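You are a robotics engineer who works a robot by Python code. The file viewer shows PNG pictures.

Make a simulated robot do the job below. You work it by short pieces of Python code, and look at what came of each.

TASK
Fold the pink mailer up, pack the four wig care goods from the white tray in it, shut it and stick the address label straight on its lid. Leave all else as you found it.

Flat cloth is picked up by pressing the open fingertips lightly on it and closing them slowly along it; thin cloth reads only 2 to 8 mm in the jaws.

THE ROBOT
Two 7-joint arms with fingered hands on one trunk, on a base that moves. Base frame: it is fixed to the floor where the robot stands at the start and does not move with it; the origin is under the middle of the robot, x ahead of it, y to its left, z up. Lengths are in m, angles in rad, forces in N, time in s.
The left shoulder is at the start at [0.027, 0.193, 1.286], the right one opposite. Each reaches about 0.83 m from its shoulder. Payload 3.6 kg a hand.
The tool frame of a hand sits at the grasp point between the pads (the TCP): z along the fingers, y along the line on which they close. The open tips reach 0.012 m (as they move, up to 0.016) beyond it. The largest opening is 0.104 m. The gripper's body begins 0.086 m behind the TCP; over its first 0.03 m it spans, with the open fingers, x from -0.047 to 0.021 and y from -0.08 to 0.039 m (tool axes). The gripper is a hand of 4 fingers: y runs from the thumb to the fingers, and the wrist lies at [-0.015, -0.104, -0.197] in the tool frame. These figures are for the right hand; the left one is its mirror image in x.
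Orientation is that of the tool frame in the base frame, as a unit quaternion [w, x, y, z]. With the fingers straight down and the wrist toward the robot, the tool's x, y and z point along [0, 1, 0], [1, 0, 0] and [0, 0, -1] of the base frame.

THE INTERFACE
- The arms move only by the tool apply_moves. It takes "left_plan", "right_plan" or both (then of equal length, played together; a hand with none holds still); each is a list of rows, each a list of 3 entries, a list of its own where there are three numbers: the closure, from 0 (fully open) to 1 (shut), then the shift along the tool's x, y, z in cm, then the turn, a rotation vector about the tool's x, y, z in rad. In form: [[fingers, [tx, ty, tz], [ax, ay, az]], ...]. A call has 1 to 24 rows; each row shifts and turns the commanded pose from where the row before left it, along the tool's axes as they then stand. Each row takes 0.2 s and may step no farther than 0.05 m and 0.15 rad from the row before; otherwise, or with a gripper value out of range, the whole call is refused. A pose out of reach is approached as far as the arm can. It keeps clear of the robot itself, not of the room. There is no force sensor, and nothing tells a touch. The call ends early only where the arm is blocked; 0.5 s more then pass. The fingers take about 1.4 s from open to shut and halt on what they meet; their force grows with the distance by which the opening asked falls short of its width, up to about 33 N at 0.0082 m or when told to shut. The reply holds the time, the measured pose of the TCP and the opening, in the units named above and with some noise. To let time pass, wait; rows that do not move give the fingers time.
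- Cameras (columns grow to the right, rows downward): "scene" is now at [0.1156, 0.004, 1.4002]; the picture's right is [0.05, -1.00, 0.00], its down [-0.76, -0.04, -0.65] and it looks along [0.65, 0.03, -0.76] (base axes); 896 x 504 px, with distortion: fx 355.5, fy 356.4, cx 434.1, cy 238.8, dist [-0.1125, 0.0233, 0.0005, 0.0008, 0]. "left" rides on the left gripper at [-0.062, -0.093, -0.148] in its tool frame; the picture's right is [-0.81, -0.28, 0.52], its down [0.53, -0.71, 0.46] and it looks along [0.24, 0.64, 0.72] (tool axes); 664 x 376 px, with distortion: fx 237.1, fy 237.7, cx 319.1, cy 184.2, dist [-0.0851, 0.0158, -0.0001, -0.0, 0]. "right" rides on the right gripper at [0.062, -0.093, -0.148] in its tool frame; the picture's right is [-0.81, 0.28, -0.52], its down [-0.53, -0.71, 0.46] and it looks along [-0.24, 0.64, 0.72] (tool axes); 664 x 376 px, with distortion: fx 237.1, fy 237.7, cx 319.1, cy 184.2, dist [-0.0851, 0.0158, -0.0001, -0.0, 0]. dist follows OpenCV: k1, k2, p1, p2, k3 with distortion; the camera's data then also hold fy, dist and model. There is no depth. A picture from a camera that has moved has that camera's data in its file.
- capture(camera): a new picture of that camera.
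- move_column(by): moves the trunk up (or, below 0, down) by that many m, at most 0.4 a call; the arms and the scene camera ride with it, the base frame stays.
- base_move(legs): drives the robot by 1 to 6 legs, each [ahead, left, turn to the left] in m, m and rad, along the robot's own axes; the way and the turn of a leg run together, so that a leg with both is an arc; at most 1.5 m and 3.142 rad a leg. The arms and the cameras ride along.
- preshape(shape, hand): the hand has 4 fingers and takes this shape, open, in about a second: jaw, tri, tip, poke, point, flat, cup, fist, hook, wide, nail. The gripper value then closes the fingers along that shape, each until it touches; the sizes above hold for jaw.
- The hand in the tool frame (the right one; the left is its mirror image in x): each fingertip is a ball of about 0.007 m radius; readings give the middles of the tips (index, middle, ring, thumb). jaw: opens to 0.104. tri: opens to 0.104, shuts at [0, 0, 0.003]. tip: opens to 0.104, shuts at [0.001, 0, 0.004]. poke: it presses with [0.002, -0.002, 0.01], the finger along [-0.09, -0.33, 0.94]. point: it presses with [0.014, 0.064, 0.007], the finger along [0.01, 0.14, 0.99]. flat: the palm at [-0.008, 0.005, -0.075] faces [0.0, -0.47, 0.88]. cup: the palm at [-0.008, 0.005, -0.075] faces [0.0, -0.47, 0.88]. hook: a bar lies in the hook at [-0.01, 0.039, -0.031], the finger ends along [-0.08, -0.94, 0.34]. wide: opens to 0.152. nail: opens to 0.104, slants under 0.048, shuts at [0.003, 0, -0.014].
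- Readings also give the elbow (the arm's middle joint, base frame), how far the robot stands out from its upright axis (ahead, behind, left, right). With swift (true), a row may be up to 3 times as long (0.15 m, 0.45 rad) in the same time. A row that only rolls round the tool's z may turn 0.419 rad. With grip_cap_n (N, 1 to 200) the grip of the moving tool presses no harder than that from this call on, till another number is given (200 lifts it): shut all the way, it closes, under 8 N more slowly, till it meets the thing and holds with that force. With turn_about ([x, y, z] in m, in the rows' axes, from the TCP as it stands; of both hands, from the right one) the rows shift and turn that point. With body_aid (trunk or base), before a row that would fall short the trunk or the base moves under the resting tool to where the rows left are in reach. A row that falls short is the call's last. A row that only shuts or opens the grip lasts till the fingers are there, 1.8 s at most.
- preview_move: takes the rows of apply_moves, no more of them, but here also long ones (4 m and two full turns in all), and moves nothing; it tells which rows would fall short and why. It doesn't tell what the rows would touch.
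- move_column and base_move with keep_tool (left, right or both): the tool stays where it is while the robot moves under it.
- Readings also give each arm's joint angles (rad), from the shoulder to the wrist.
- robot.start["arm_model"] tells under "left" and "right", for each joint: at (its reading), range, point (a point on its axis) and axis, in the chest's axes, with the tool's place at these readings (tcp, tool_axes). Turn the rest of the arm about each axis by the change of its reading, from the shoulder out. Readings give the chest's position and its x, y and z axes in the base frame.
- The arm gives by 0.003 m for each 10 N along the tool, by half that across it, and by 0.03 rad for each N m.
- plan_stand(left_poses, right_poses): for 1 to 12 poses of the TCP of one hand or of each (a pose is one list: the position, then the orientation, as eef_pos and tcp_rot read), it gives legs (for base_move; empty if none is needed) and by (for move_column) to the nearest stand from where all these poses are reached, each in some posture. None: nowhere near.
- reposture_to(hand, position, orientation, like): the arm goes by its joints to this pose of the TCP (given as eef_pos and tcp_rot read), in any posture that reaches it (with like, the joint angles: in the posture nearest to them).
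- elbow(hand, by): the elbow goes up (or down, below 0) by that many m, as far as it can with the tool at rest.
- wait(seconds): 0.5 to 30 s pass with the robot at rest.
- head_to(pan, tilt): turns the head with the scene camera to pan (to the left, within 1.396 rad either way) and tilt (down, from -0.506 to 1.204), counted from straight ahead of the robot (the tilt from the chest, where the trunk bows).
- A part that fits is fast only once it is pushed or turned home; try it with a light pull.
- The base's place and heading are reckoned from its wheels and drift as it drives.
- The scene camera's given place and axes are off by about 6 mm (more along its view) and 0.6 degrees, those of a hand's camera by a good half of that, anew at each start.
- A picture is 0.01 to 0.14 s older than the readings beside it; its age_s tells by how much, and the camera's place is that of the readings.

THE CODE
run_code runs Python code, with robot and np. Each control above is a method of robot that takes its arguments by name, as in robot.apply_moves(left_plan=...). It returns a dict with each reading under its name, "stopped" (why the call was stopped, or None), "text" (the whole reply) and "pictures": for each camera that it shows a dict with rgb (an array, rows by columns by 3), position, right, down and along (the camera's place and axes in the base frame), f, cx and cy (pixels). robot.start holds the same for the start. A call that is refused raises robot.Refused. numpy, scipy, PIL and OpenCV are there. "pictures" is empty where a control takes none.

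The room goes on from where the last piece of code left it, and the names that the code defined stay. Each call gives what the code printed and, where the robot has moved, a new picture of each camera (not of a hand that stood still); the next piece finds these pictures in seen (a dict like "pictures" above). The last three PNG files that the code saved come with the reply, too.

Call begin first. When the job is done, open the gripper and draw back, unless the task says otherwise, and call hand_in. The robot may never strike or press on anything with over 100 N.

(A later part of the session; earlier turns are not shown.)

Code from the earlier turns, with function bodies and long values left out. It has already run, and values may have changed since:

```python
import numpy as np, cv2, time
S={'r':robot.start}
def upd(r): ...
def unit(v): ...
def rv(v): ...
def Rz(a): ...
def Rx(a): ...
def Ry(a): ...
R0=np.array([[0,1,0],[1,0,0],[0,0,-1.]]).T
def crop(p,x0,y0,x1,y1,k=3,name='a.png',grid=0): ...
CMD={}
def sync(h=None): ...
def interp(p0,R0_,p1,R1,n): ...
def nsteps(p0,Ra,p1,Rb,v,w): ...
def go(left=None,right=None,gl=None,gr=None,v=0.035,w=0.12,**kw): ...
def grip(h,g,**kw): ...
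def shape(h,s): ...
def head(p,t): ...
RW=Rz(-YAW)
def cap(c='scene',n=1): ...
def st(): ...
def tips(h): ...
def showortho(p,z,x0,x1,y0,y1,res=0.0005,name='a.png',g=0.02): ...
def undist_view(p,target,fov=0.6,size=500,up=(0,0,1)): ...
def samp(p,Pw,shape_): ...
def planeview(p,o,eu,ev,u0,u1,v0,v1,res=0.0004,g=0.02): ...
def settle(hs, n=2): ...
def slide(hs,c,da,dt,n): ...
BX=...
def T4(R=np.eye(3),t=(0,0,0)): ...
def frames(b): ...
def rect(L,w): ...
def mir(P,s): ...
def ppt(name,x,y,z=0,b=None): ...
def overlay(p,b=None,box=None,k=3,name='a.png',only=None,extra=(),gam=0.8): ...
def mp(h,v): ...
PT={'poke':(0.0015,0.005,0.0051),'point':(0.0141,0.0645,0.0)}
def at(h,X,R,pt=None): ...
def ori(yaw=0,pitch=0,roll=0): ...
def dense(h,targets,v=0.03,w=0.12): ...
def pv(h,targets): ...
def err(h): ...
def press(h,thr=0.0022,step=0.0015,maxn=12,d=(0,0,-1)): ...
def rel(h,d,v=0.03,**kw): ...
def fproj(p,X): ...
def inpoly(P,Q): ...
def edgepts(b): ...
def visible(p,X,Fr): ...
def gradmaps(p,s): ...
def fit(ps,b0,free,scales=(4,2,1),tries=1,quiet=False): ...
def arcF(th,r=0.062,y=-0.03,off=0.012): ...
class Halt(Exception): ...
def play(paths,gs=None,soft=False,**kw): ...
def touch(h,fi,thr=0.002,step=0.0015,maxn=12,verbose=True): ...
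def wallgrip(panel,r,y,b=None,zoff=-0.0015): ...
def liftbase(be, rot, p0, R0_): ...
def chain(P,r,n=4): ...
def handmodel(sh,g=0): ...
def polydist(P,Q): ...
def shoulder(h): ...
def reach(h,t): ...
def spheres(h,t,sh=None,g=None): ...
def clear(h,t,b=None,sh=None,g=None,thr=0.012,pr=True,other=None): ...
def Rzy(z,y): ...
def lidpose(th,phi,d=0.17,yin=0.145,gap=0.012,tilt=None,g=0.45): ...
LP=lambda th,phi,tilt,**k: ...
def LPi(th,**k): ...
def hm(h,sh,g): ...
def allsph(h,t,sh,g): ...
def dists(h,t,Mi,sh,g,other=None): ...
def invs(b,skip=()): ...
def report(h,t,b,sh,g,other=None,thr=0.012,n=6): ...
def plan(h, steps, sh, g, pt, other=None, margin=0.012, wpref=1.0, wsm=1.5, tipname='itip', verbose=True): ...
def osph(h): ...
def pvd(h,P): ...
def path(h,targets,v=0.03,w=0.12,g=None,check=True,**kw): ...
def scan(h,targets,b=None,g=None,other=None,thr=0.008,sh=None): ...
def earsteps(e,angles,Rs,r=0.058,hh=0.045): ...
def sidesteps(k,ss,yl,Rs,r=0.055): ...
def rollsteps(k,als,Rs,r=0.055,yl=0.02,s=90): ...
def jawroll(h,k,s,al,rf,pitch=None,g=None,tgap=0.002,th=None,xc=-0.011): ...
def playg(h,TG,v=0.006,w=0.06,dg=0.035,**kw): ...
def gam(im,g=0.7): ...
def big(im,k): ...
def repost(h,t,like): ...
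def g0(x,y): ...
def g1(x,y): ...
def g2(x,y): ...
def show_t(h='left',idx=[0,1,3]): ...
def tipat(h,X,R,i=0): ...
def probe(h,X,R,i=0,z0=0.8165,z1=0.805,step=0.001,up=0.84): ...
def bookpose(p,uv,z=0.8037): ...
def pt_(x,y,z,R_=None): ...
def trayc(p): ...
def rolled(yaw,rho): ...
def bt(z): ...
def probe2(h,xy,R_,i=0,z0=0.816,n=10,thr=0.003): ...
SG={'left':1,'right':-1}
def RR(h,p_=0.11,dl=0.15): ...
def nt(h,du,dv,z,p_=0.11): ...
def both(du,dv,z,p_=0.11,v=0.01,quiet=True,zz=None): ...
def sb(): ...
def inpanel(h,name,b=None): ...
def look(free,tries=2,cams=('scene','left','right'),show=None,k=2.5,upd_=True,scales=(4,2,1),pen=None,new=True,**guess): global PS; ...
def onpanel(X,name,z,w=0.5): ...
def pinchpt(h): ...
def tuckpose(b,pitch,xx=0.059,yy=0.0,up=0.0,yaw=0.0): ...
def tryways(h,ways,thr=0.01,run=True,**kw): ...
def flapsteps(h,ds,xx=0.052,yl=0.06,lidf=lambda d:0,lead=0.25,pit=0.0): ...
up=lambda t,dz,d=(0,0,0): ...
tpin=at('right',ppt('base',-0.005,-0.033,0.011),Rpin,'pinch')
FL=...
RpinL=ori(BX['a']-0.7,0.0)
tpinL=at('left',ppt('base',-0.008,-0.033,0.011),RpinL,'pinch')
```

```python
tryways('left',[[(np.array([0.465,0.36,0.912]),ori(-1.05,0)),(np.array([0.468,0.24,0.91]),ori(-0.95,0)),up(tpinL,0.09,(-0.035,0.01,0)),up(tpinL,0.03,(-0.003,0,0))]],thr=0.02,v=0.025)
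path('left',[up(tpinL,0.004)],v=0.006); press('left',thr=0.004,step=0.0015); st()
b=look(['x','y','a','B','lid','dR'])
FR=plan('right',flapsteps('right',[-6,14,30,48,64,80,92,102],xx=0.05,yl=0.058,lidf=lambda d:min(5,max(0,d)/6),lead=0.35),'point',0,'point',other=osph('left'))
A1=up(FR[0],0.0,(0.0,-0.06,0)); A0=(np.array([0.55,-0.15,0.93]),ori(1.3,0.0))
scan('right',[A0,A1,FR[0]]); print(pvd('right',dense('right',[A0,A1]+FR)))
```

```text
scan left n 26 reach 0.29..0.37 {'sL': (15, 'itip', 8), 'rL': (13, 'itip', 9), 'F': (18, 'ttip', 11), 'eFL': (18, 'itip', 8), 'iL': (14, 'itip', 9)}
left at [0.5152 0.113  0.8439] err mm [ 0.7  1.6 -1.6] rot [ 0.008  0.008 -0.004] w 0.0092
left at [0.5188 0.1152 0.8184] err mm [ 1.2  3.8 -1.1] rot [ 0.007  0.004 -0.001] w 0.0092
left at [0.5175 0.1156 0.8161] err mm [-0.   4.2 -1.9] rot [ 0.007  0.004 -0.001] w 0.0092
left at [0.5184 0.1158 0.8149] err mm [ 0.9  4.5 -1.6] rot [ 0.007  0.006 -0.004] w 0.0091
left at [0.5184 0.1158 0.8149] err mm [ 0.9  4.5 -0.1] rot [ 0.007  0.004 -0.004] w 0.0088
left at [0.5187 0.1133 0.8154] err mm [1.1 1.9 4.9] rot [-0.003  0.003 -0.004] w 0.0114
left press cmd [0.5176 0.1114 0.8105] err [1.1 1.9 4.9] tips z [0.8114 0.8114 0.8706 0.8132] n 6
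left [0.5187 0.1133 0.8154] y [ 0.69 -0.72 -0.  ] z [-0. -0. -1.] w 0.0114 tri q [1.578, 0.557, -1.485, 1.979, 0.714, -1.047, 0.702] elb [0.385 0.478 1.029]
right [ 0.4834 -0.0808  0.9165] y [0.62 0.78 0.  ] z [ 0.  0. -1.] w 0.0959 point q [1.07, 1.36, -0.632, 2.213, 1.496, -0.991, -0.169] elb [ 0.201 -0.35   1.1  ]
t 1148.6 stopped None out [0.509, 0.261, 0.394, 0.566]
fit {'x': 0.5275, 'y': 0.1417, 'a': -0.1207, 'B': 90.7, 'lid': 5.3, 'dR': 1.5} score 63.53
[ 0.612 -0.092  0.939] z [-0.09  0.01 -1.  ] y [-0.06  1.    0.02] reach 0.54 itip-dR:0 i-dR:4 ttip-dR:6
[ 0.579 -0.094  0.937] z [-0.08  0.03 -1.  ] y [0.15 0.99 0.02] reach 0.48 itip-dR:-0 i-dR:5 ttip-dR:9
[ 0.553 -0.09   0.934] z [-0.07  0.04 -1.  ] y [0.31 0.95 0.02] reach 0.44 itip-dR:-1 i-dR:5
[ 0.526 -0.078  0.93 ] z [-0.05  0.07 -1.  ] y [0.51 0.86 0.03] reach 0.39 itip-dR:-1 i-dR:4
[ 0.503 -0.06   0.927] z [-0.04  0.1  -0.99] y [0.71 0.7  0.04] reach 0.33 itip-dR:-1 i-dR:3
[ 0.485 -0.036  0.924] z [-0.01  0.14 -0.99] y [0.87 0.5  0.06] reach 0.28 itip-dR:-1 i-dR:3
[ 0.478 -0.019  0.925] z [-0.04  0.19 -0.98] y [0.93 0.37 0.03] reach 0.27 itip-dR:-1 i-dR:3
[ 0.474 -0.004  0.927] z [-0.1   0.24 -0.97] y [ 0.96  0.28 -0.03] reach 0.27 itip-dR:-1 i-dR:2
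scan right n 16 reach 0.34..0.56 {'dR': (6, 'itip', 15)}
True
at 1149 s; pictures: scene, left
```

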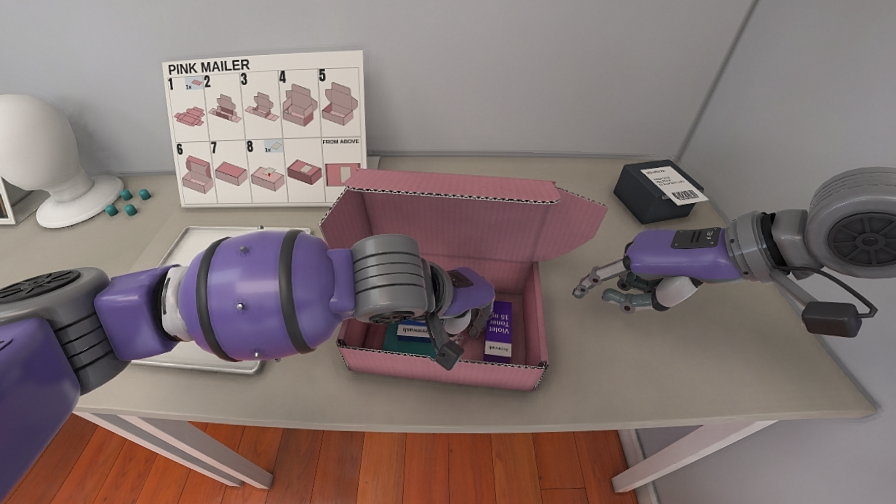

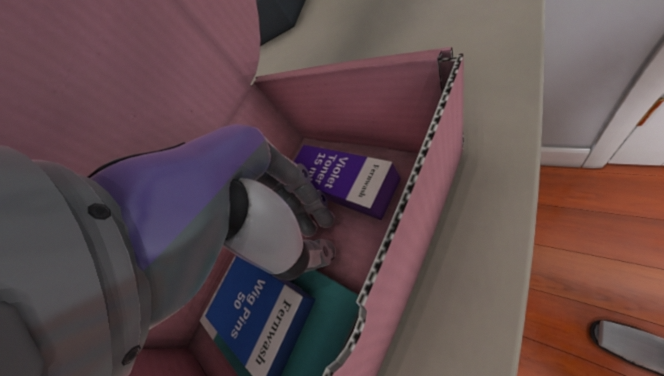

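```python
path('right',[A0,A1]); print(RW@S['r']['right_elbow']); path('right',[FR[0]],v=0.012)
for t in FR[1:6]:
    path('right',[t],v=0.006,w=0.05,quiet=True); print('R',(err('right')*1e3).round(1),S['r']['right_fingertips'][0],'L',(err('left')*1e3).round(1))
b=look(['x','y','a','B','lid','dR'],pen=onpanel(tips('right')[0],'dR',-0.0095,0.2),show=0,dR=72,lid=8); print(inpanel('right','dR')[[0,3]])
```

```text
right at [ 0.6127 -0.1517  0.9397] err mm [0.4 0.  0.9] rot [ 0.003  0.004 -0.002] w 0.0959
[ 0.3721 -0.2431  1.0795]
right at [ 0.6116 -0.0913  0.9396] err mm [-0.6  0.4  0.8] rot [ 0.003 -0.    -0.004] w 0.0959
R [0.1 0.6 0.8] [0.0132, 0.0627, -0.0003] L [0.6 1.3 4.3]
R [ 1.  -2.8  0.8] [0.0143, 0.0625, -0.0008] L [0.5 1.3 4.3]
R [-0.1 -1.  -0.2] [0.0142, 0.0617, 0.0008] L [0.3 1.2 4.4]
R [-0.7 -1.6  1.2] [0.0142, 0.0617, 0.0008] L [0.1 1.2 4.5]
R [-0.6 -1.9  0.4] [0.0135, 0.064, 0.0002] L [2.  0.8 4.6]
fit {'x': 0.5281, 'y': 0.1403, 'a': -0.1135, 'B': 91.7, 'lid': 7.9, 'dR': 80.8} score 62.29
a.png box (292, 149, 589, 416) k 2.5
[[ 0.0496  0.0567 -0.0116]
 [ 0.0761  0.0864 -0.0273]]
at 1163 s; pictures: scene, right, a.png
```

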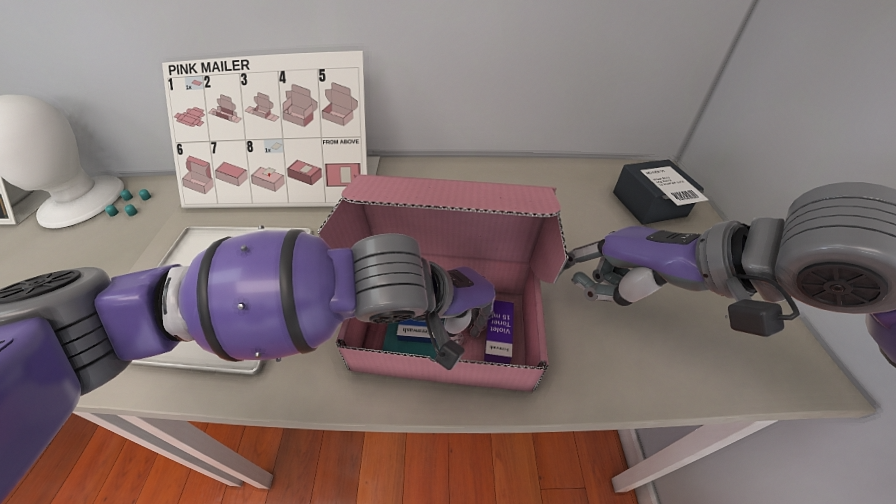

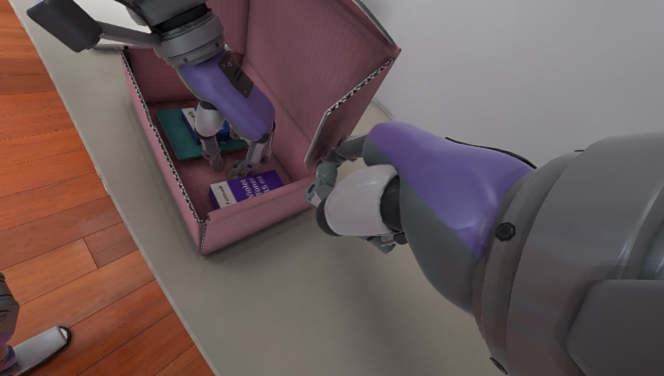

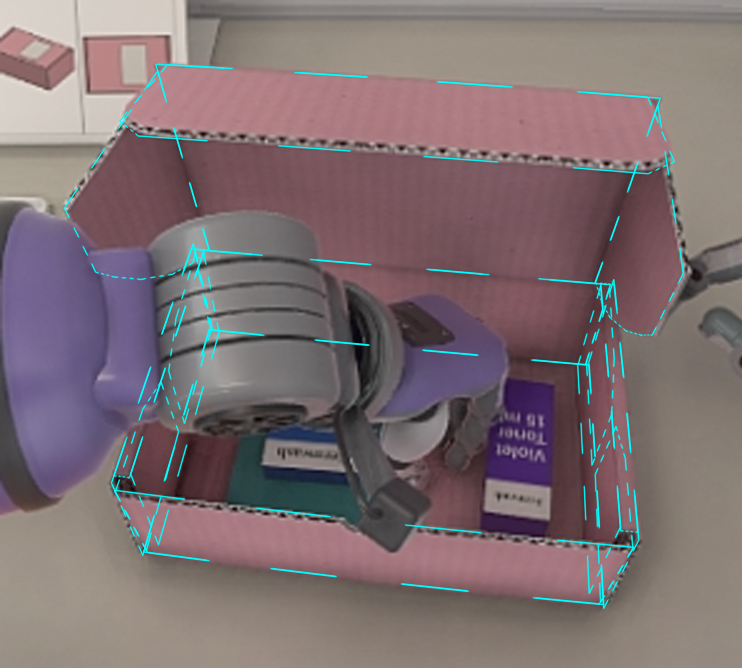

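```python
mid_=interp(*FR[6],*FR[7],3)[1]
for t in [FR[6],mid_]:
    path('right',[t],v=0.006,w=0.05,quiet=True); print('R',(err('right')*1e3).round(1),'L',(err('left')*1e3).round(1))
b=look(['x','y','a','B','lid','dR'],pen=onpanel(tips('right')[0],'dR',-0.0105,0.2),dR=97)
path('right',FR[6:3:-1]+[up(FR[4],0,(0.0,-0.04,0))],v=0.012)
b=look(['x','y','a','B','lid','tuck','dR'],dR=63)
tryways('left',[[up(tpinL,0.03,(-0.003,0,0)),up(tpinL,0.088,(-0.038,0.01,0)),(np.array([0.466,0.24,0.908]),ori(-0.95,0)),(np.array([0.465,0.37,0.912]),ori(-1.05,0))]],thr=0.02,v=0.02)
shape('left','point')
b=look(['x','y','a','B','F','lid','tuck','dL','dR'],show=0,k=3)
```

```text
R [ 0.  -1.4  1.1] L [1.9 1.5 4.4]
R [-0.1 -1.5  1. ] L [2.1 1.7 4.4]
fit {'x': 0.5265, 'y': 0.1401, 'a': -0.1169, 'B': 89.7, 'lid': 8.0, 'dR': 97.0} score 61.28
right at [ 0.5031 -0.1012  0.9281] err mm [ 0.2 -1.4  1. ] rot [ 0.004 -0.002 -0.002] w 0.0
fit {'x': 0.527, 'y': 0.1403, 'a': -0.1201, 'B': 89.6, 'lid': 6.8, 'tuck': 66.1, 'dR': 62.2} score 66.95
scan left n 25 reach 0.29..0.38 {'table': (10, 'itip', 0), 'base': (8, 'itip', 0), 'F': (15, 'ttip', 15), 'rL': (11, 'itip', 18), 'iL': (14, 'mtip', 17), 'eFL': (16, 'itip', 18), 'sL': (14, 'itip', 18)}
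left at [0.4669 0.3733 0.9112] err mm [ 1.9  3.3 -0.8] rot [-0.     0.004  0.001] w 0.0113
fit {'x': 0.528, 'y': 0.1406, 'a': -0.1156, 'B': 90.7, 'F': 86.0, 'lid': 5.6, 'tuck': 66.2, 'dL': 62.3, 'dR': 62.3} score 97.95
a.png box (293, 142, 610, 417) k 3
at 1175 s; pictures: scene, right, left, a.png
```

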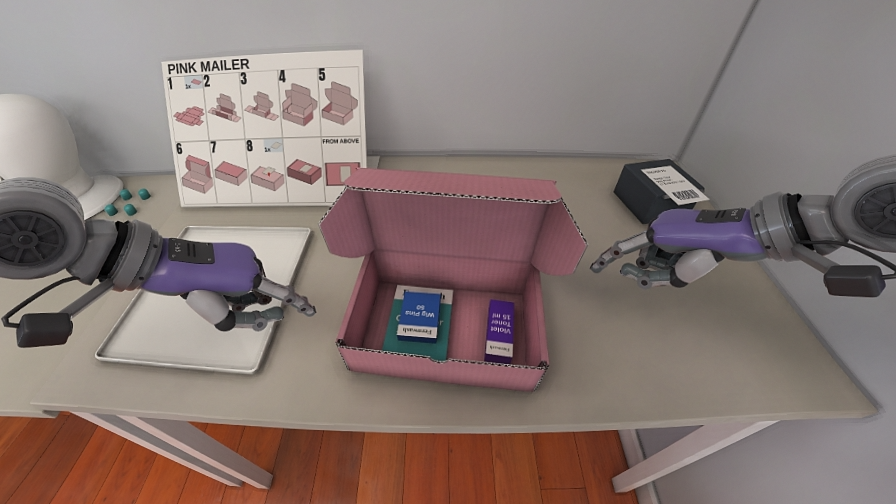

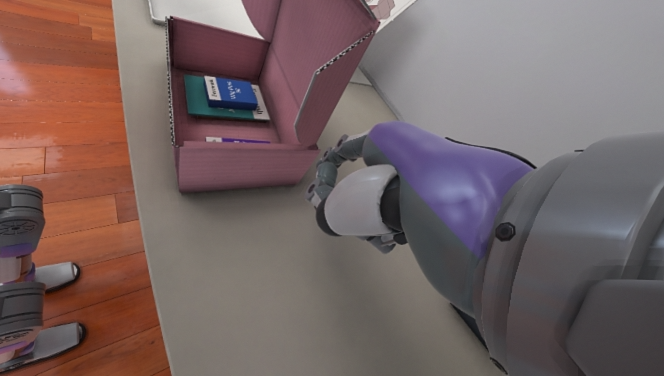

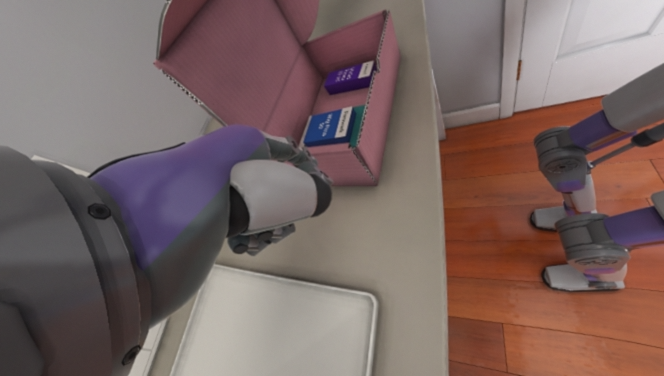

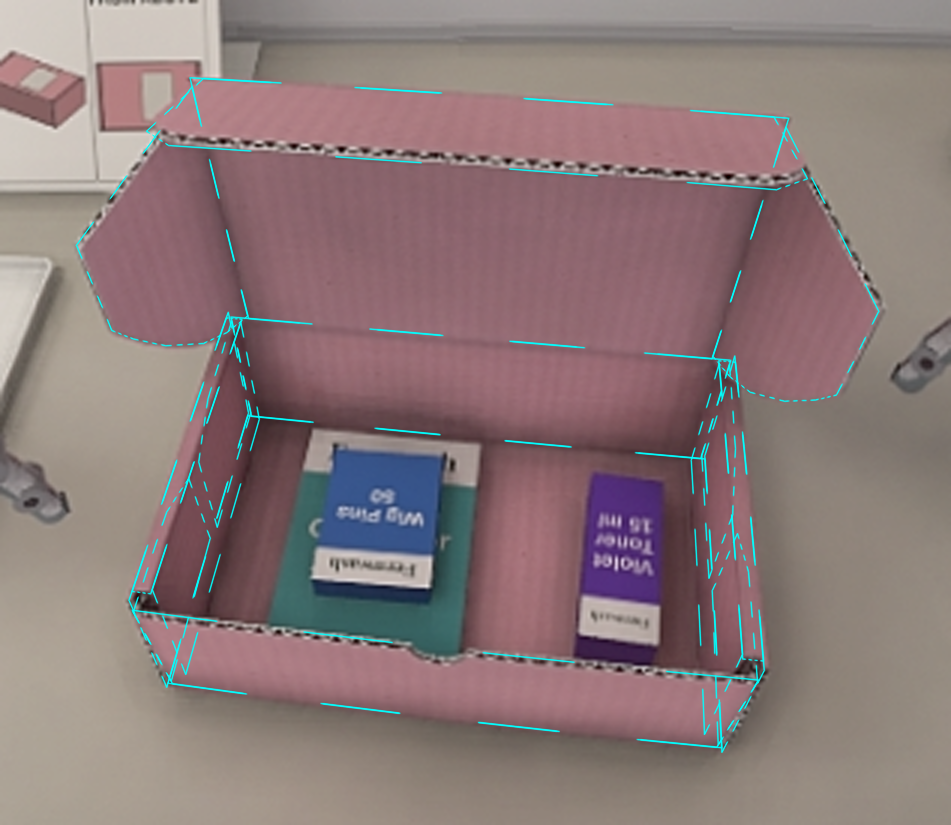

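```python
r=upd(robot.move_column(by=0.115)); print(r['stopped']); sync(); head(0,0.88); print(shoulder('left'),shoulder('right'))
b=look(['x','y','a','B','F','lid','tuck','dL','dR'],show=0,k=3); st()
def sqz(h,e,d,xx=0.042,yl=0.103,yaw=0.5,roll=0.2,pit=0.0,b=None):
    b=b or BX; k='dL' if h=='left' else 'dR'; sg=SG[h]
    bb=dict(b,dL=d,dR=d,lid=180-e-b['B'])
    R_=Rz(b['a'])@Rx(-sg*roll)@Rz(-sg*yaw)@Ry(-pit)@R0
    return at(h,ppt(k,xx,-sg*yl,-0.0102,bb),R_,'point'),bb
e0=180-BX['B']-BX['lid']
for h in ('left','right'):
    for e,d in [(e0,55),(e0,75),(e0,94),(70,94),(55,94),(45,94),(36,92)]:
        t,bb=sqz(h,e,d); print(h[0],round(e),d,t[0].round(3),t[1][:,2].round(2),report(h,t,bb,'point',0,thr=0.015))
```

```text
None
[0.093  0.3363 1.2836] [ 0.0936 -0.0489  1.2836]
fit {'x': 0.5297, 'y': 0.141, 'a': -0.1135, 'B': 90.7, 'F': 84.5, 'lid': 6.0, 'tuck': 63.4, 'dL': 62.7, 'dR': 60.4} score 112.27
a.png box (322, 149, 572, 366) k 3
left [0.4662 0.3729 1.0259] y [ 0.5  -0.87 -0.  ] z [-0. -0. -1.] w 0.0 point q [1.011, 1.267, -0.843, 2.033, 1.616, -1.026, -0.442] elb [0.188 0.627 1.217]
right [ 0.5034 -0.1003  1.0431] y [0.71 0.7  0.04] z [-0.04  0.1  -0.99] w 0.0 point q [0.808, 1.148, -0.497, 1.93, 1.52, -1.14, -0.23] elb [ 0.191 -0.327  1.18 ]
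t 1177.9 stopped None out [0.497, 0.26, 0.557, 0.547]
l 83 55 [0.541 0.329 0.973] [-0.02 -0.2  -0.98] reach 0.41 itip-dL:0 ttip-dL:1 i-dL:5 t-dL:15
l 83 75 [0.53  0.319 0.971] [-0.02 -0.2  -0.98] reach 0.40 itip-dL:-1 i-dL:4 ttip-dL:9
l 83 94 [0.524 0.306 0.971] [-0.02 -0.2  -0.98] reach 0.39 itip-dL:-1 i-dL:3
l 70 94 [0.503 0.308 0.956] [-0.02 -0.2  -0.98] reach 0.38 itip-dL:-1 i-dL:3
l 55 94 [0.485 0.31  0.934] [-0.02 -0.2  -0.98] reach 0.37 itip-dL:-1 i-dL:2
l 45 94 [0.476 0.311 0.916] [-0.02 -0.2  -0.98] reach 0.37 itip-dL:-1 i-dL:2
l 36 92 [0.471 0.313 0.9  ] [-0.02 -0.2  -0.98] reach 0.38 itip-dL:-1 i-dL:3 itip-rL:15
r 83 55 [ 0.498 -0.045  0.973] [ 0.02  0.2  -0.98] reach 0.35 itip-dR:0 ttip-dR:1 i-dR:5 t-dR:15
r 83 75 [ 0.49  -0.032  0.971] [ 0.02  0.2  -0.98] reach 0.34 itip-dR:-1 i-dR:4 ttip-dR:9
r 83 94 [ 0.487 -0.018  0.971] [ 0.02  0.2  -0.98] reach 0.33 itip-dR:-1 i-dR:3
r 70 94 [ 0.467 -0.016  0.956] [ 0.02  0.2  -0.98] reach 0.32 itip-dR:-1 i-dR:3
r 55 94 [ 0.448 -0.014  0.934] [ 0.02  0.2  -0.98] reach 0.31 itip-dR:-1 i-dR:2
r 45 94 [ 0.439 -0.013  0.916] [ 0.02  0.2  -0.98] reach 0.32 itip-dR:-1 i-dR:2
r 36 92 [ 0.434 -0.014  0.9  ] [ 0.02  0.2  -0.98] reach 0.32 itip-dR:-1 i-dR:3 itip-rR:15
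at 1178 s; pictures: scene, right, left, a.png
```

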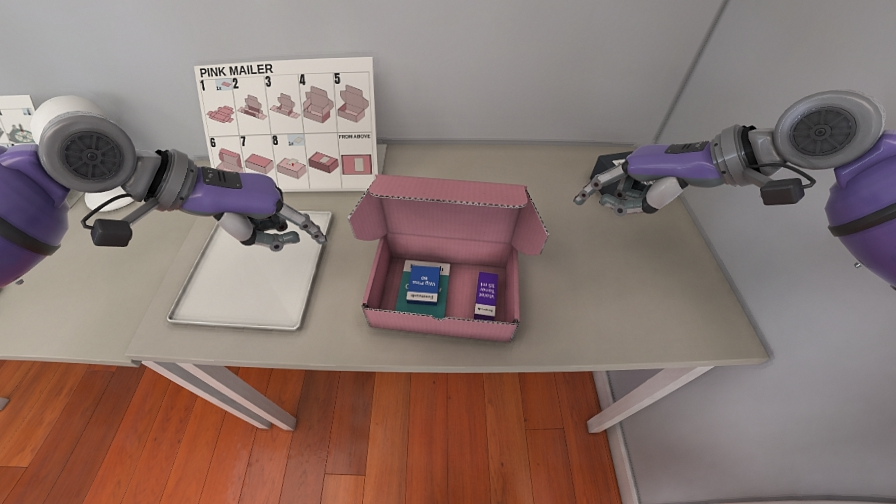

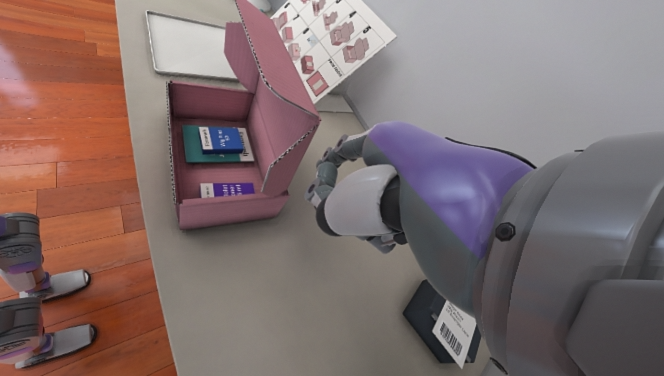

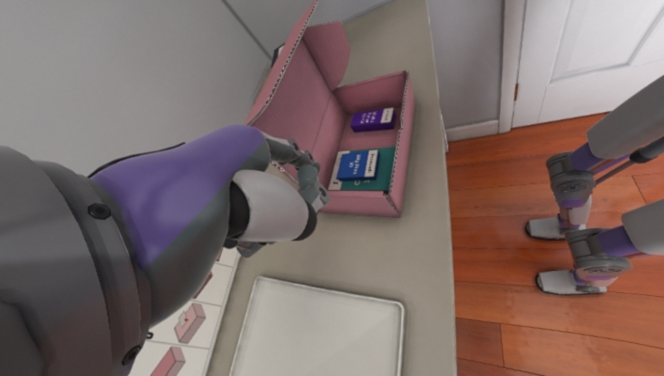

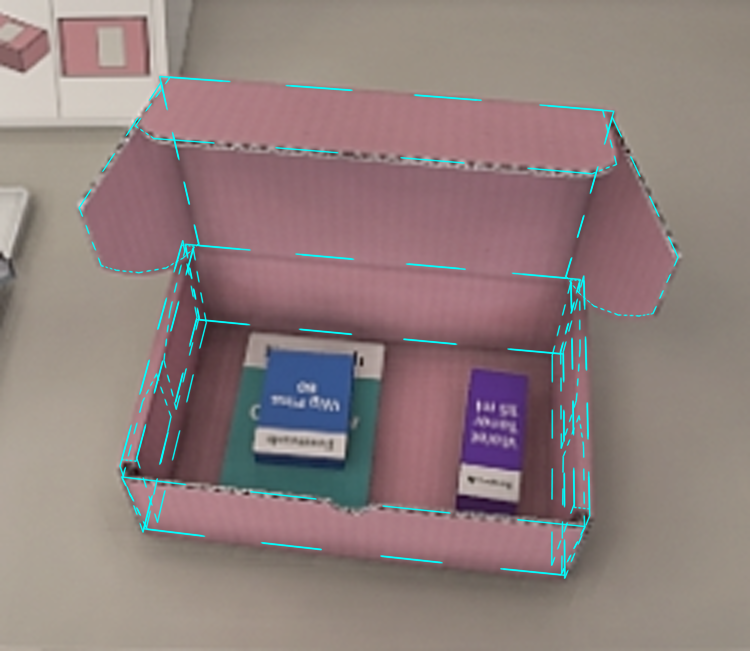

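```python
Bk=dict(BX); KW=dict(yaw=0.58,roll=0.3)
def sq2(seq,v=0.005,check=True,**kw):
    P={h:[] for h in('left','right')}; c={h:CMD[h] for h in P}
    for e,d in seq:
        t={h:sqz(h,e,d,b=Bk,**dict(KW,**kw))[0] for h in P}
        n=max(nsteps(*c[h],*t[h],v,0.08) for h in P)
        for h in P: P[h]+=interp(*c[h],*t[h],n)
        c=t
    if check and not(pvd('left',P['left']) and pvd('right',P['right'])): raise Halt()
    play(P,quiet=True); print('L',(err('left')*1e3).round(1),'R',(err('right')*1e3).round(1))
for h in('left','right'):
    t=sqz(h,e0,50,**KW)[0]; T=[up(t,0.01,(0,SG[h]*0.04,0)),up(t,0,(0,SG[h]*0.008,0))]; scan(h,T); path(h,T)
sq2([(e0,62),(e0,75),(e0,85),(e0,96)],v=0.004)
def pen2():
    p1=onpanel(tips('left')[0],'dL',-0.0098,0.1); p2=onpanel(tips('right')[0],'dR',-0.0105,0.1); return lambda b:p1(b)+p2(b)
b=look(['x','y','a','B','lid','tuck','dL','dR'],pen=pen2(),show=0,k=3,dL=92,dR=92); print(inpanel('left','dL')[0],inpanel('right','dR')[0])
```

```text
scan left n 10 reach 0.38..0.45 {}
left at [0.5489 0.3413 0.9681] err mm [1.1 0.1 0.4] rot [ 0.007 -0.005 -0.002] w 0.0
scan right n 8 reach 0.37..0.39 {}
right at [ 0.501  -0.0589  0.9709] err mm [-3.1 -0.5  3.2] rot [ 0.002 -0.003  0.001] w 0.0
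L [-0.5  1.1  1.7] R [-2.7 -0.   2.6]
fit {'x': 0.5253, 'y': 0.1417, 'a': -0.1108, 'B': 90.1, 'lid': 7.8, 'tuck': 61.7, 'dL': 95.1, 'dR': 94.8} score 112.76
a.png box (335, 152, 552, 368) k 3
[ 0.0354 -0.1051 -0.0103] [ 0.0382  0.1064 -0.0093]
at 1185 s; pictures: scene, right, left, a.png
```

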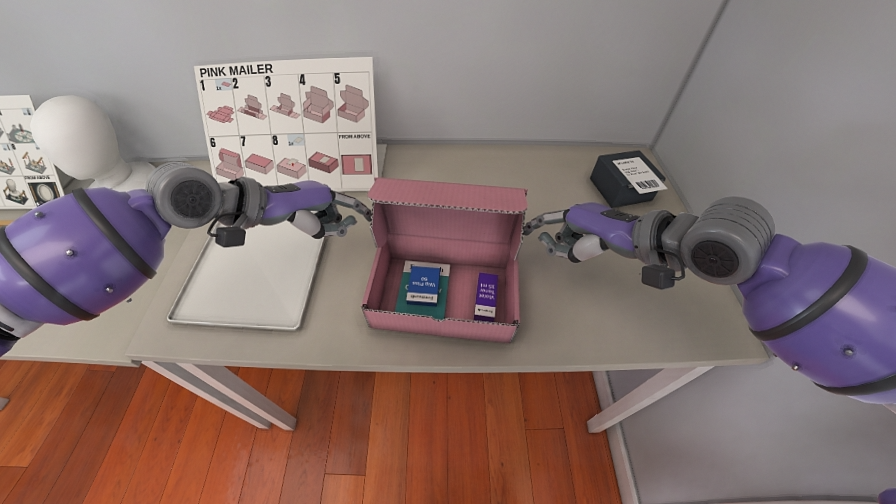

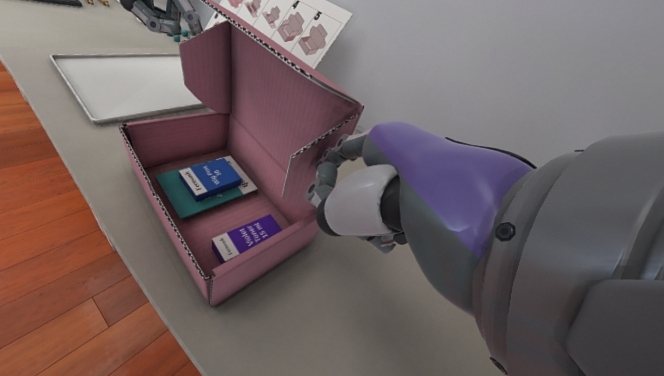

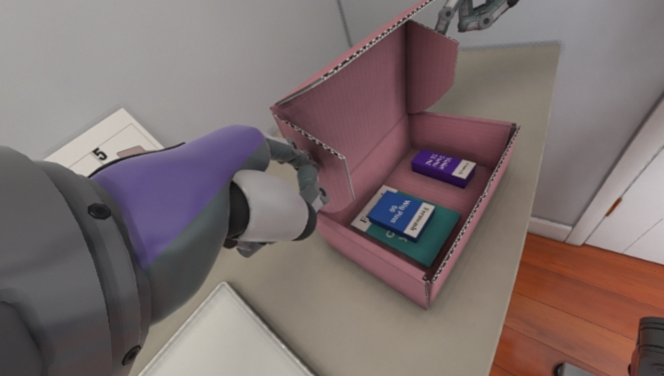

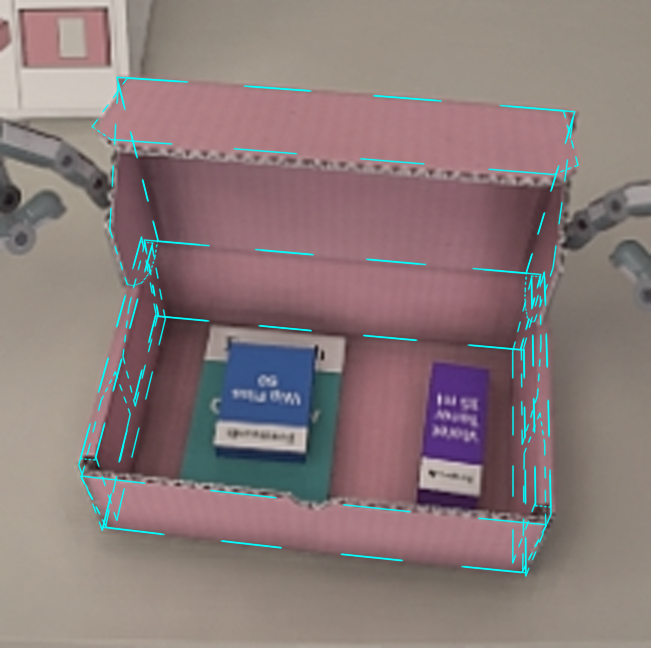

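```python
Bk=dict(BX); Hh=ppt('lid',0,0,0,Bk); ax=Rz(Bk['a'])@[0,-1,0]; e1=180-Bk['B']-Bk['lid']
X0={h:CMD[h][0]+CMD[h][1]@mp(h,PT['point']) for h in('left','right')}; RH={h:CMD[h][1] for h in X0}
def arc(ea,eb,dy=0,step=2.0):
    P={h:[] for h in X0}
    for e in np.linspace(ea,eb,int(np.ceil(abs(ea-eb)/step))+1)[1:]:
        for h in P: P[h].append(at(h,Hh+rv(ax*np.radians(e1-e))@(X0[h]-Hh)-ax*SG[h]*dy,RH[h],'point'))
    if not(pvd('left',P['left']) and pvd('right',P['right'])): raise Halt()
    play(P,quiet=True); print('L',(err('left')*1e3).round(1),'R',(err('right')*1e3).round(1))
print(e1, Hh+rv(ax*np.radians(20))@(X0['left']-Hh)-X0['left'])
arc(e1,70); arc(70,60)
b=look(['x','y','a','B','lid','tuck','dL','dR'],pen=pen2(),show=0,k=3,lid=28,tuck=66); print(inpanel('left','dL')[0],inpanel('right','dR')[0])
```

```text
82.05451907863781 [-0.03    0.0033 -0.0232]
L [0.8 1.7 1.9] R [-2.4 -0.4  2.8]
L [-0.2  2.2  2.2] R [-1.4 -0.9  2.1]
fit {'x': 0.5238, 'y': 0.1413, 'a': -0.1133, 'B': 89.9, 'lid': 10.9, 'tuck': 66.3, 'dL': 94.9, 'dR': 94.8} score 104.62
a.png box (335, 156, 551, 369) k 3
[ 0.0667 -0.0874 -0.0136] [ 0.0671  0.0875 -0.0122]
at 1189 s; pictures: scene, right, left, a.png
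```

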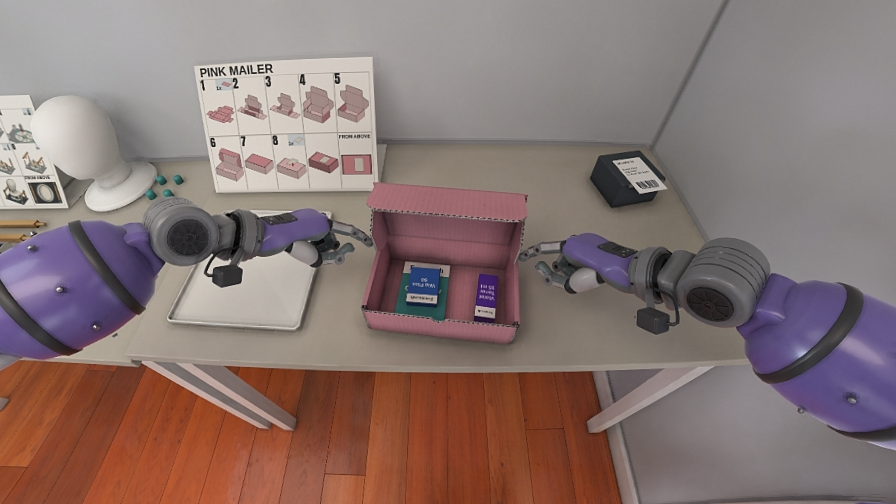

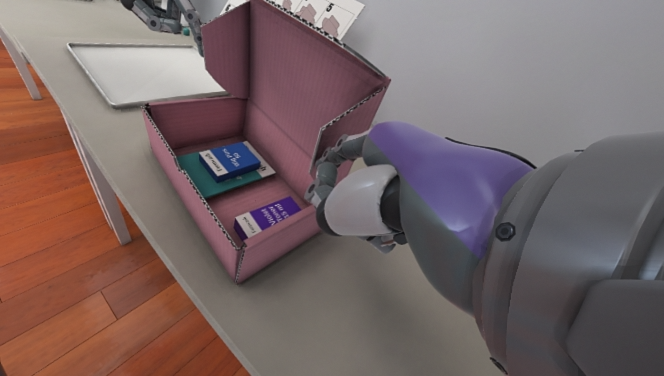

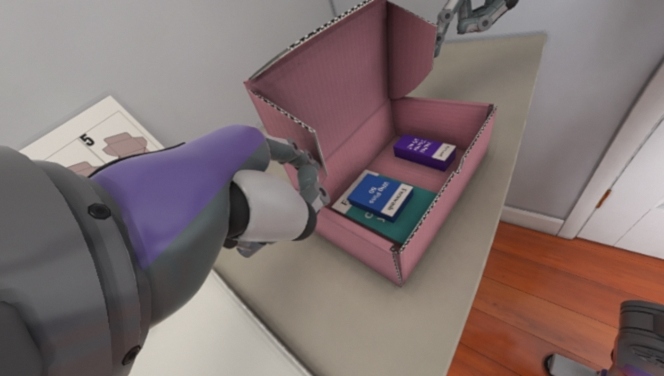

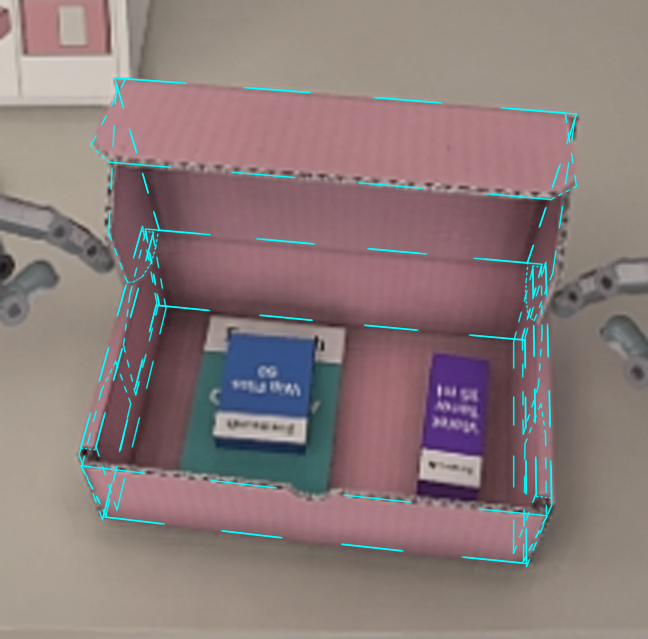

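```python
PS=[cap(c,6) for c in('scene','left','right')]
g_=lambda p:dict(p,rgb=(255*(p['rgb']/255.)**0.7).astype(np.uint8))
crop(g_(PS[1]),330,0,510,170,5,'a.png'); crop(g_(PS[2]),130,0,310,170,5,'b.png'); crop(g_(PS[0]),350,175,540,345,5,'c.png');
```

```text
at 1189 s; pictures: a.png, b.png, c.png
```

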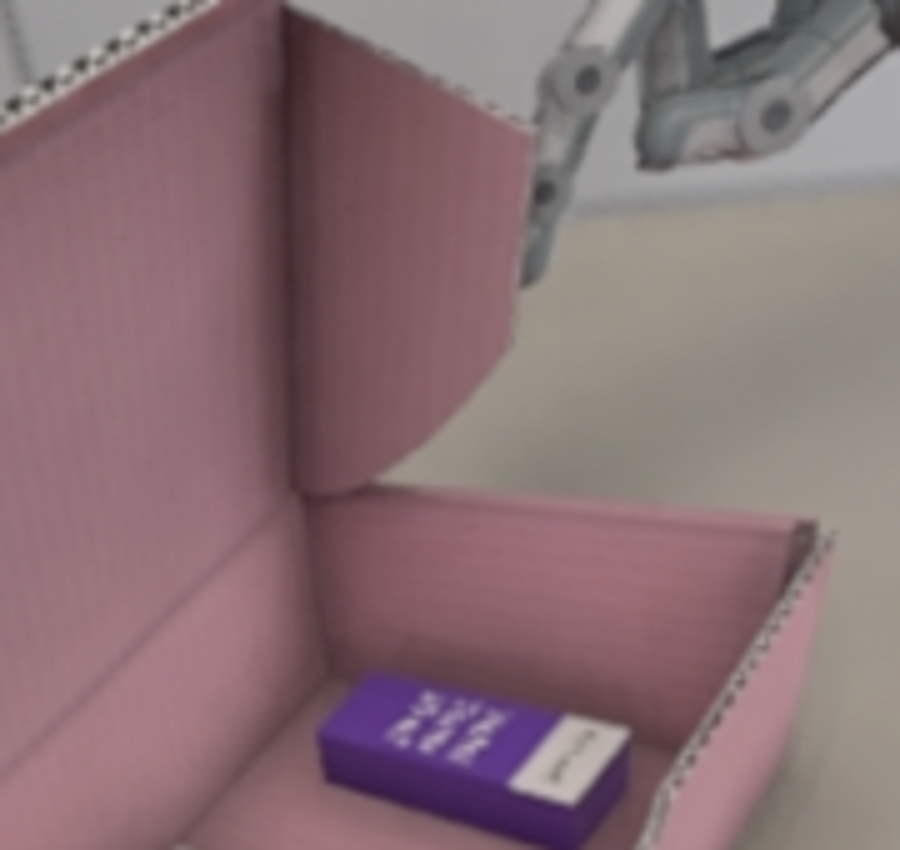

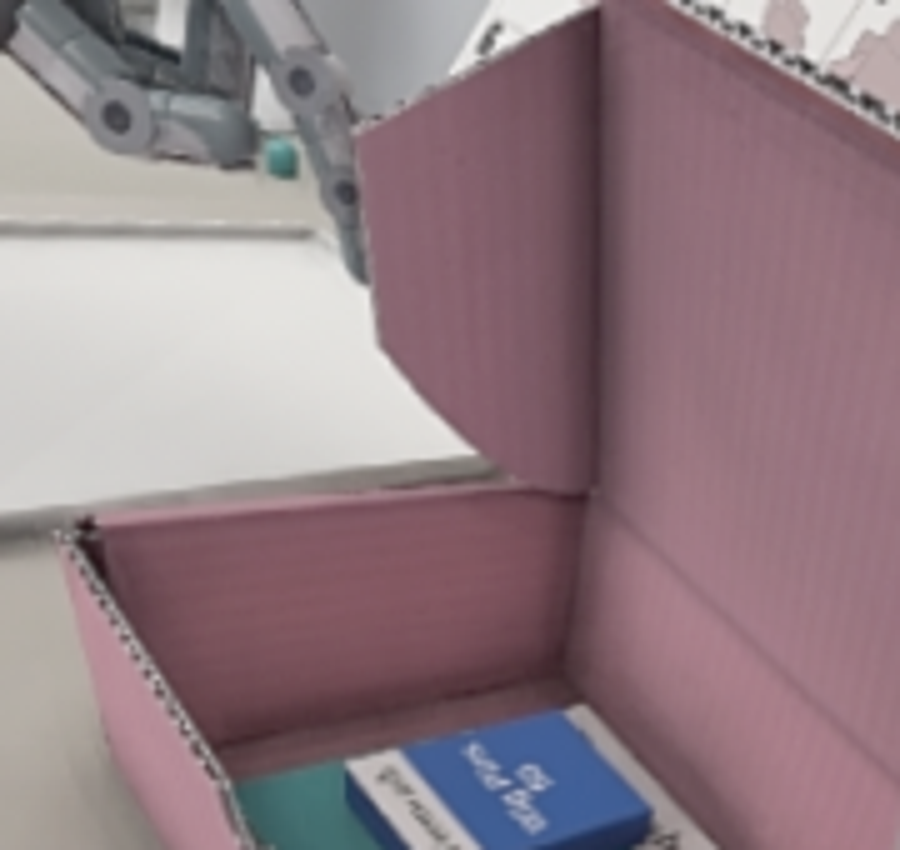

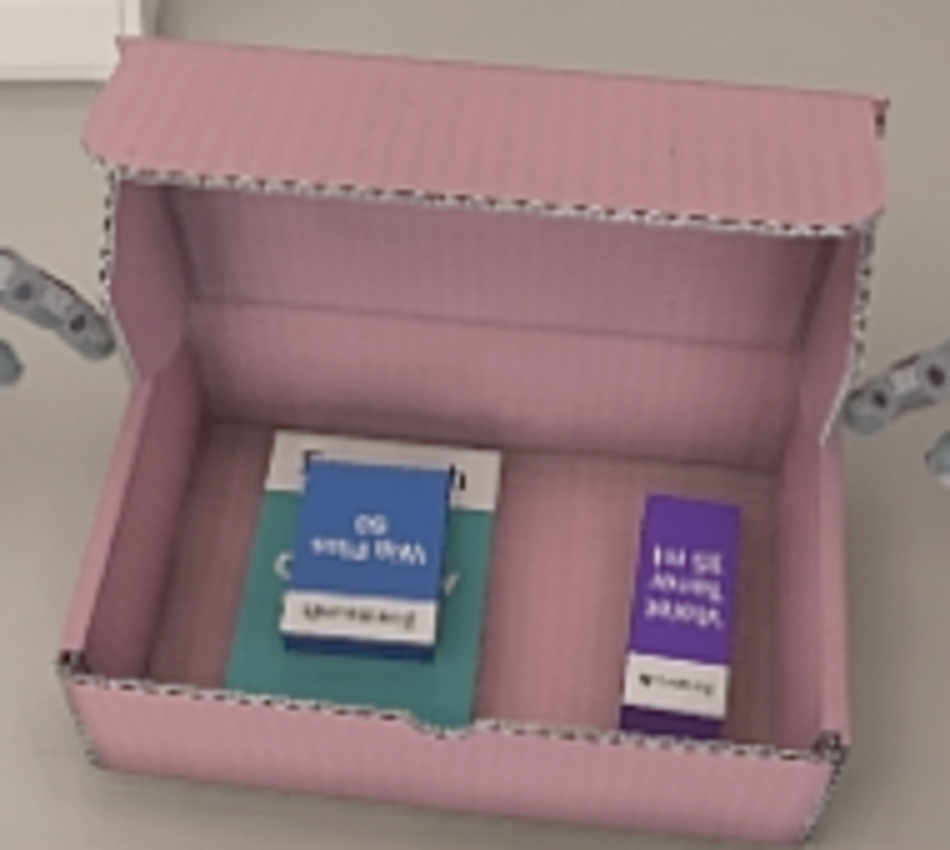

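```python
go(left=up(CMD['left'],0,(0.005,0.045,0)),right=up(CMD['right'],0,(-0.005,-0.045,0)),v=0.006)
go(left=up(CMD['left'],0.02,(0,0.04,0)),right=up(CMD['right'],0.02,(0,-0.04,0)),v=0.02)
shape('left','tri'); shape('right','tri')
b=look(['x','y','a','B','F','lid','tuck','dL','dR'],dL=62,dR=62,lid=8)
GJ=0.40
def jaw2(h,e,d,b,gap=0.0,fwd=0.45,xt=0.024,yt=0.088,xx=0.04,yl=0.11,eh=None):
    k='dL' if h=='left' else 'dR'; sg=SG[h]
    bb=dict(b,dL=d,dR=d,lid=180-e-b['B']); b9=dict(bb,dL=93,dR=93)
    F_=ppt('tuck',xt,sg*yt,-0.0105,bb); T9=ppt(k,xx,-sg*yl,-0.0122,b9)
    y_=unit(F_-T9); R_=Rzy(unit(np.cross(np.cross(y_,Rz(b['a'])@[fwd,-sg,0]),y_)),y_)
    half=0.0595-0.054*GJ
    p=F_-R_@[0,half,0.004]; Tn=p+R_@[0,-half,0.003]
    M=frames(bb)[k]; n=M[:3,2]; lat=Rz(b['a'])@[0,sg,0]
    s=(-0.0122-(Tn-M[:3,3])@n)/(lat@n)
    return (p+lat*s+[0,0,gap],R_),bb,np.linalg.norm(F_-T9)
e0=180-BX['B']-BX['lid']
for h in ('left','right'):
    for e,d,gp in [(e0,55,.008),(e0,94,0.008),(70,94,0),(55,94,0),(45,94,0),(38,92,0)]:
        t,bb,sp=jaw2(h,e,d,BX,gp); print(h[0],round(e),d,round(sp,3),t[0].round(3),t[1][:,2].round(2),t[1][:,1].round(2),report(h,t,bb,'tri',GJ,thr=0.015))
```

```text
left at [0.4991 0.3537 0.9432] err mm [-0.9 -1.2  3.7] rot [ 0.005 -0.005 -0.003] w 0.096
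right at [ 0.4516 -0.0594  0.9427] err mm [-1.3  1.6  3.4] rot [ 0.001 -0.005  0.002] w 0.0002
left at [0.4992 0.3951 0.9626] err mm [-0.7  0.2  3.1] rot [ 0.003 -0.006 -0.003] w 0.096
right at [ 0.4515 -0.1004  0.9613] err mm [-1.4  0.6  2. ] rot [ 0.001 -0.005  0.001] w 0.0002
fit {'x': 0.5249, 'y': 0.1416, 'a': -0.1129, 'B': 90.1, 'F': 83.6, 'lid': 5.7, 'tuck': 67.3, 'dL': 72.1, 'dR': 71.8} score 119.83
l 84 55 0.077 [0.574 0.279 1.03 ] [ 0.26 -0.81 -0.52] [ 0.15 -0.5   0.85] reach 0.52 ttip-dL:3 itip-tuck:8 t-dL:12
l 84 94 0.077 [0.571 0.245 1.03 ] [ 0.26 -0.81 -0.52] [ 0.15 -0.5   0.85] reach 0.50 ttip-dL:2 itip-tuck:6 mtip-tuck:11 i-tuck:13
l 70 94 0.077 [0.538 0.249 1.007] [ 0.37 -0.83 -0.42] [-0.06 -0.47  0.88] reach 0.50 itip-tuck:-2 ttip-dL:2 mtip-tuck:3 i-tuck:5 rtip-tuck:9 rtip-lid:11
l 55 94 0.077 [0.509 0.252 0.983] [ 0.43 -0.85 -0.31] [-0.29 -0.45  0.85] reach 0.51 itip-tuck:-2 ttip-dL:2 mtip-tuck:3 i-tuck:6 rtip-tuck:9 rtip-lid:10
l 45 94 0.077 [0.493 0.254 0.963] [ 0.44 -0.87 -0.23] [-0.43 -0.43  0.79] reach 0.53 itip-tuck:-2 ttip-dL:2 mtip-tuck:3 i-tuck:6 rtip-tuck:9 rtip-lid:10
l 38 92 0.077 [0.484 0.257 0.947] [ 0.44 -0.88 -0.18] [-0.52 -0.42  0.74] reach 0.54 itip-tuck:-2 ttip-dL:2 mtip-tuck:2 i-tuck:6 rtip-tuck:8 rtip-lid:9
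r 84 55 0.077 [ 0.542 -0.003  1.03 ] [ 0.44  0.73 -0.52] [0.26 0.45 0.85] reach 0.45 ttip-dR:3 itip-tuck:8 t-dR:12
r 84 94 0.077 [0.546 0.03  1.03 ] [ 0.44  0.73 -0.52] [0.26 0.45 0.85] reach 0.44 ttip-dR:2 itip-tuck:6 mtip-tuck:11 i-tuck:13
r 70 94 0.077 [0.514 0.034 1.007] [ 0.54  0.73 -0.42] [0.05 0.48 0.88] reach 0.44 itip-tuck:-2 ttip-dR:2 mtip-tuck:3 i-tuck:5 rtip-tuck:9 rtip-lid:11
r 55 94 0.077 [0.484 0.037 0.983] [ 0.61  0.73 -0.31] [-0.18  0.5   0.85] reach 0.46 itip-tuck:-2 ttip-dR:2 mtip-tuck:3 i-tuck:6 rtip-tuck:9 rtip-lid:10
r 45 94 0.077 [0.469 0.039 0.963] [ 0.63  0.74 -0.23] [-0.32  0.52  0.79] reach 0.47 itip-tuck:-2 ttip-dR:2 mtip-tuck:3 i-tuck:6 rtip-tuck:9 rtip-lid:10
r 38 92 0.077 [0.46  0.039 0.947] [ 0.63  0.75 -0.18] [-0.42  0.53  0.74] reach 0.49 itip-tuck:-2 ttip-dR:2 mtip-tuck:2 i-tuck:6 rtip-tuck:8 rtip-lid:9
at 1194 s; pictures: scene, right, left
```

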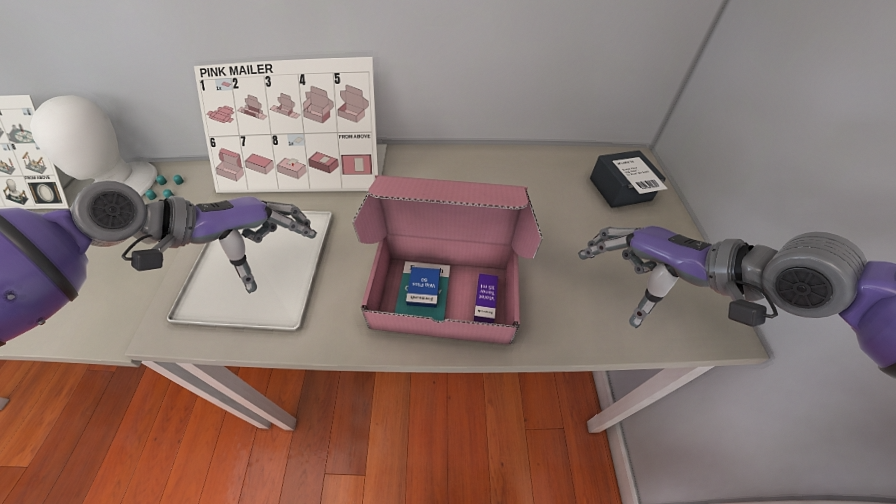

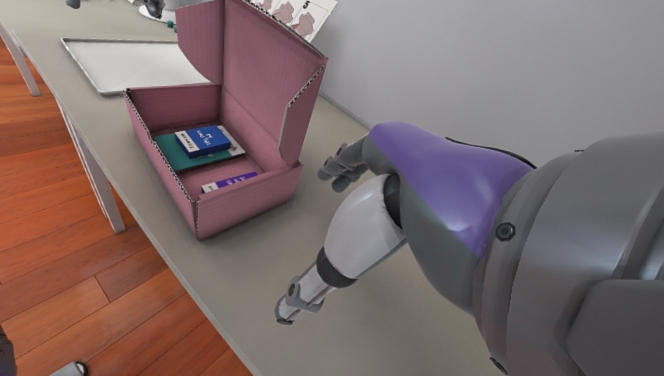

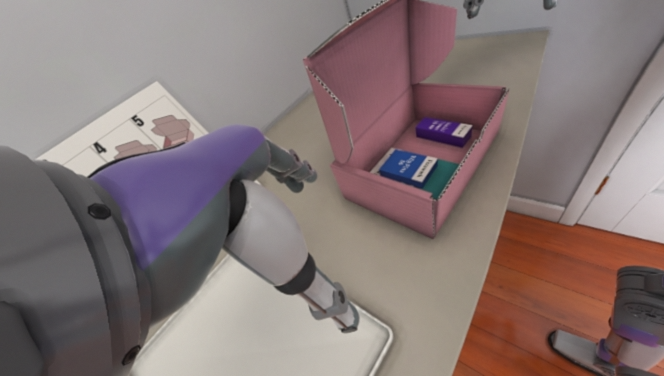

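```python
Bk=dict(BX); e0=180-BX['B']-BX['lid']
def jw(seq,v=0.005,**kw):
    P={h:[] for h in('left','right')}; c={h:CMD[h] for h in P}
    for e,d,gp in seq:
        t={h:jaw2(h,e,d,Bk,gp,**kw)[0] for h in P}
        n=max(nsteps(*c[h],*t[h],v,0.08) for h in P)
        for h in P: P[h]+=interp(*c[h],*t[h],n)
        c=t
    if not(pvd('left',P['left']) and pvd('right',P['right'])): raise Halt()
    play(P,quiet=True); print('L',(err('left')*1e3).round(1),'R',(err('right')*1e3).round(1))
for h in('left','right'):
    t=jaw2(h,e0,60,Bk,0.012)[0]; T=[up(t,0.0,(-0.01,SG[h]*0.06,0)),up(t,0,(0,SG[h]*0.012,0))]; scan(h,T,g=GJ)
    full=T+[jaw2(h,e,94,Bk)[0] for e in (e0,70,55,38)]
    print(pvd(h,dense(h,full)))
    path(h,T,g=GJ)
st()
```

```text
scan left n 14 reach 0.43..0.52 {}
True
left at [0.5713 0.2842 1.0377] err mm [-2.5 -1.   3.3] rot [ 0.006 -0.007 -0.001] w 0.0625
scan right n 14 reach 0.36..0.46 {}
True
right at [ 0.5408 -0.0053  1.0368] err mm [-2.3  4.4  2.4] rot [-0.002 -0.004  0.006] w 0.0621
left [0.5717 0.2855 1.0378] y [ 0.15 -0.5   0.85] z [ 0.27 -0.81 -0.52] w 0.0625 tri q [0.717, 0.681, -0.424, 1.316, 2.447, -1.115, -1.634] elb [0.231 0.524 1.072]
right [ 0.5408 -0.0053  1.0368] y [0.25 0.45 0.85] z [ 0.44  0.73 -0.52] w 0.0621 tri q [0.363, 0.648, -0.117, 1.667, 2.258, -0.881, -1.508] elb [ 0.154 -0.232  1.039]
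t 1201.2 stopped None out [0.542, 0.26, 0.454, 0.447]
at 1201 s; pictures: scene, right, left
```

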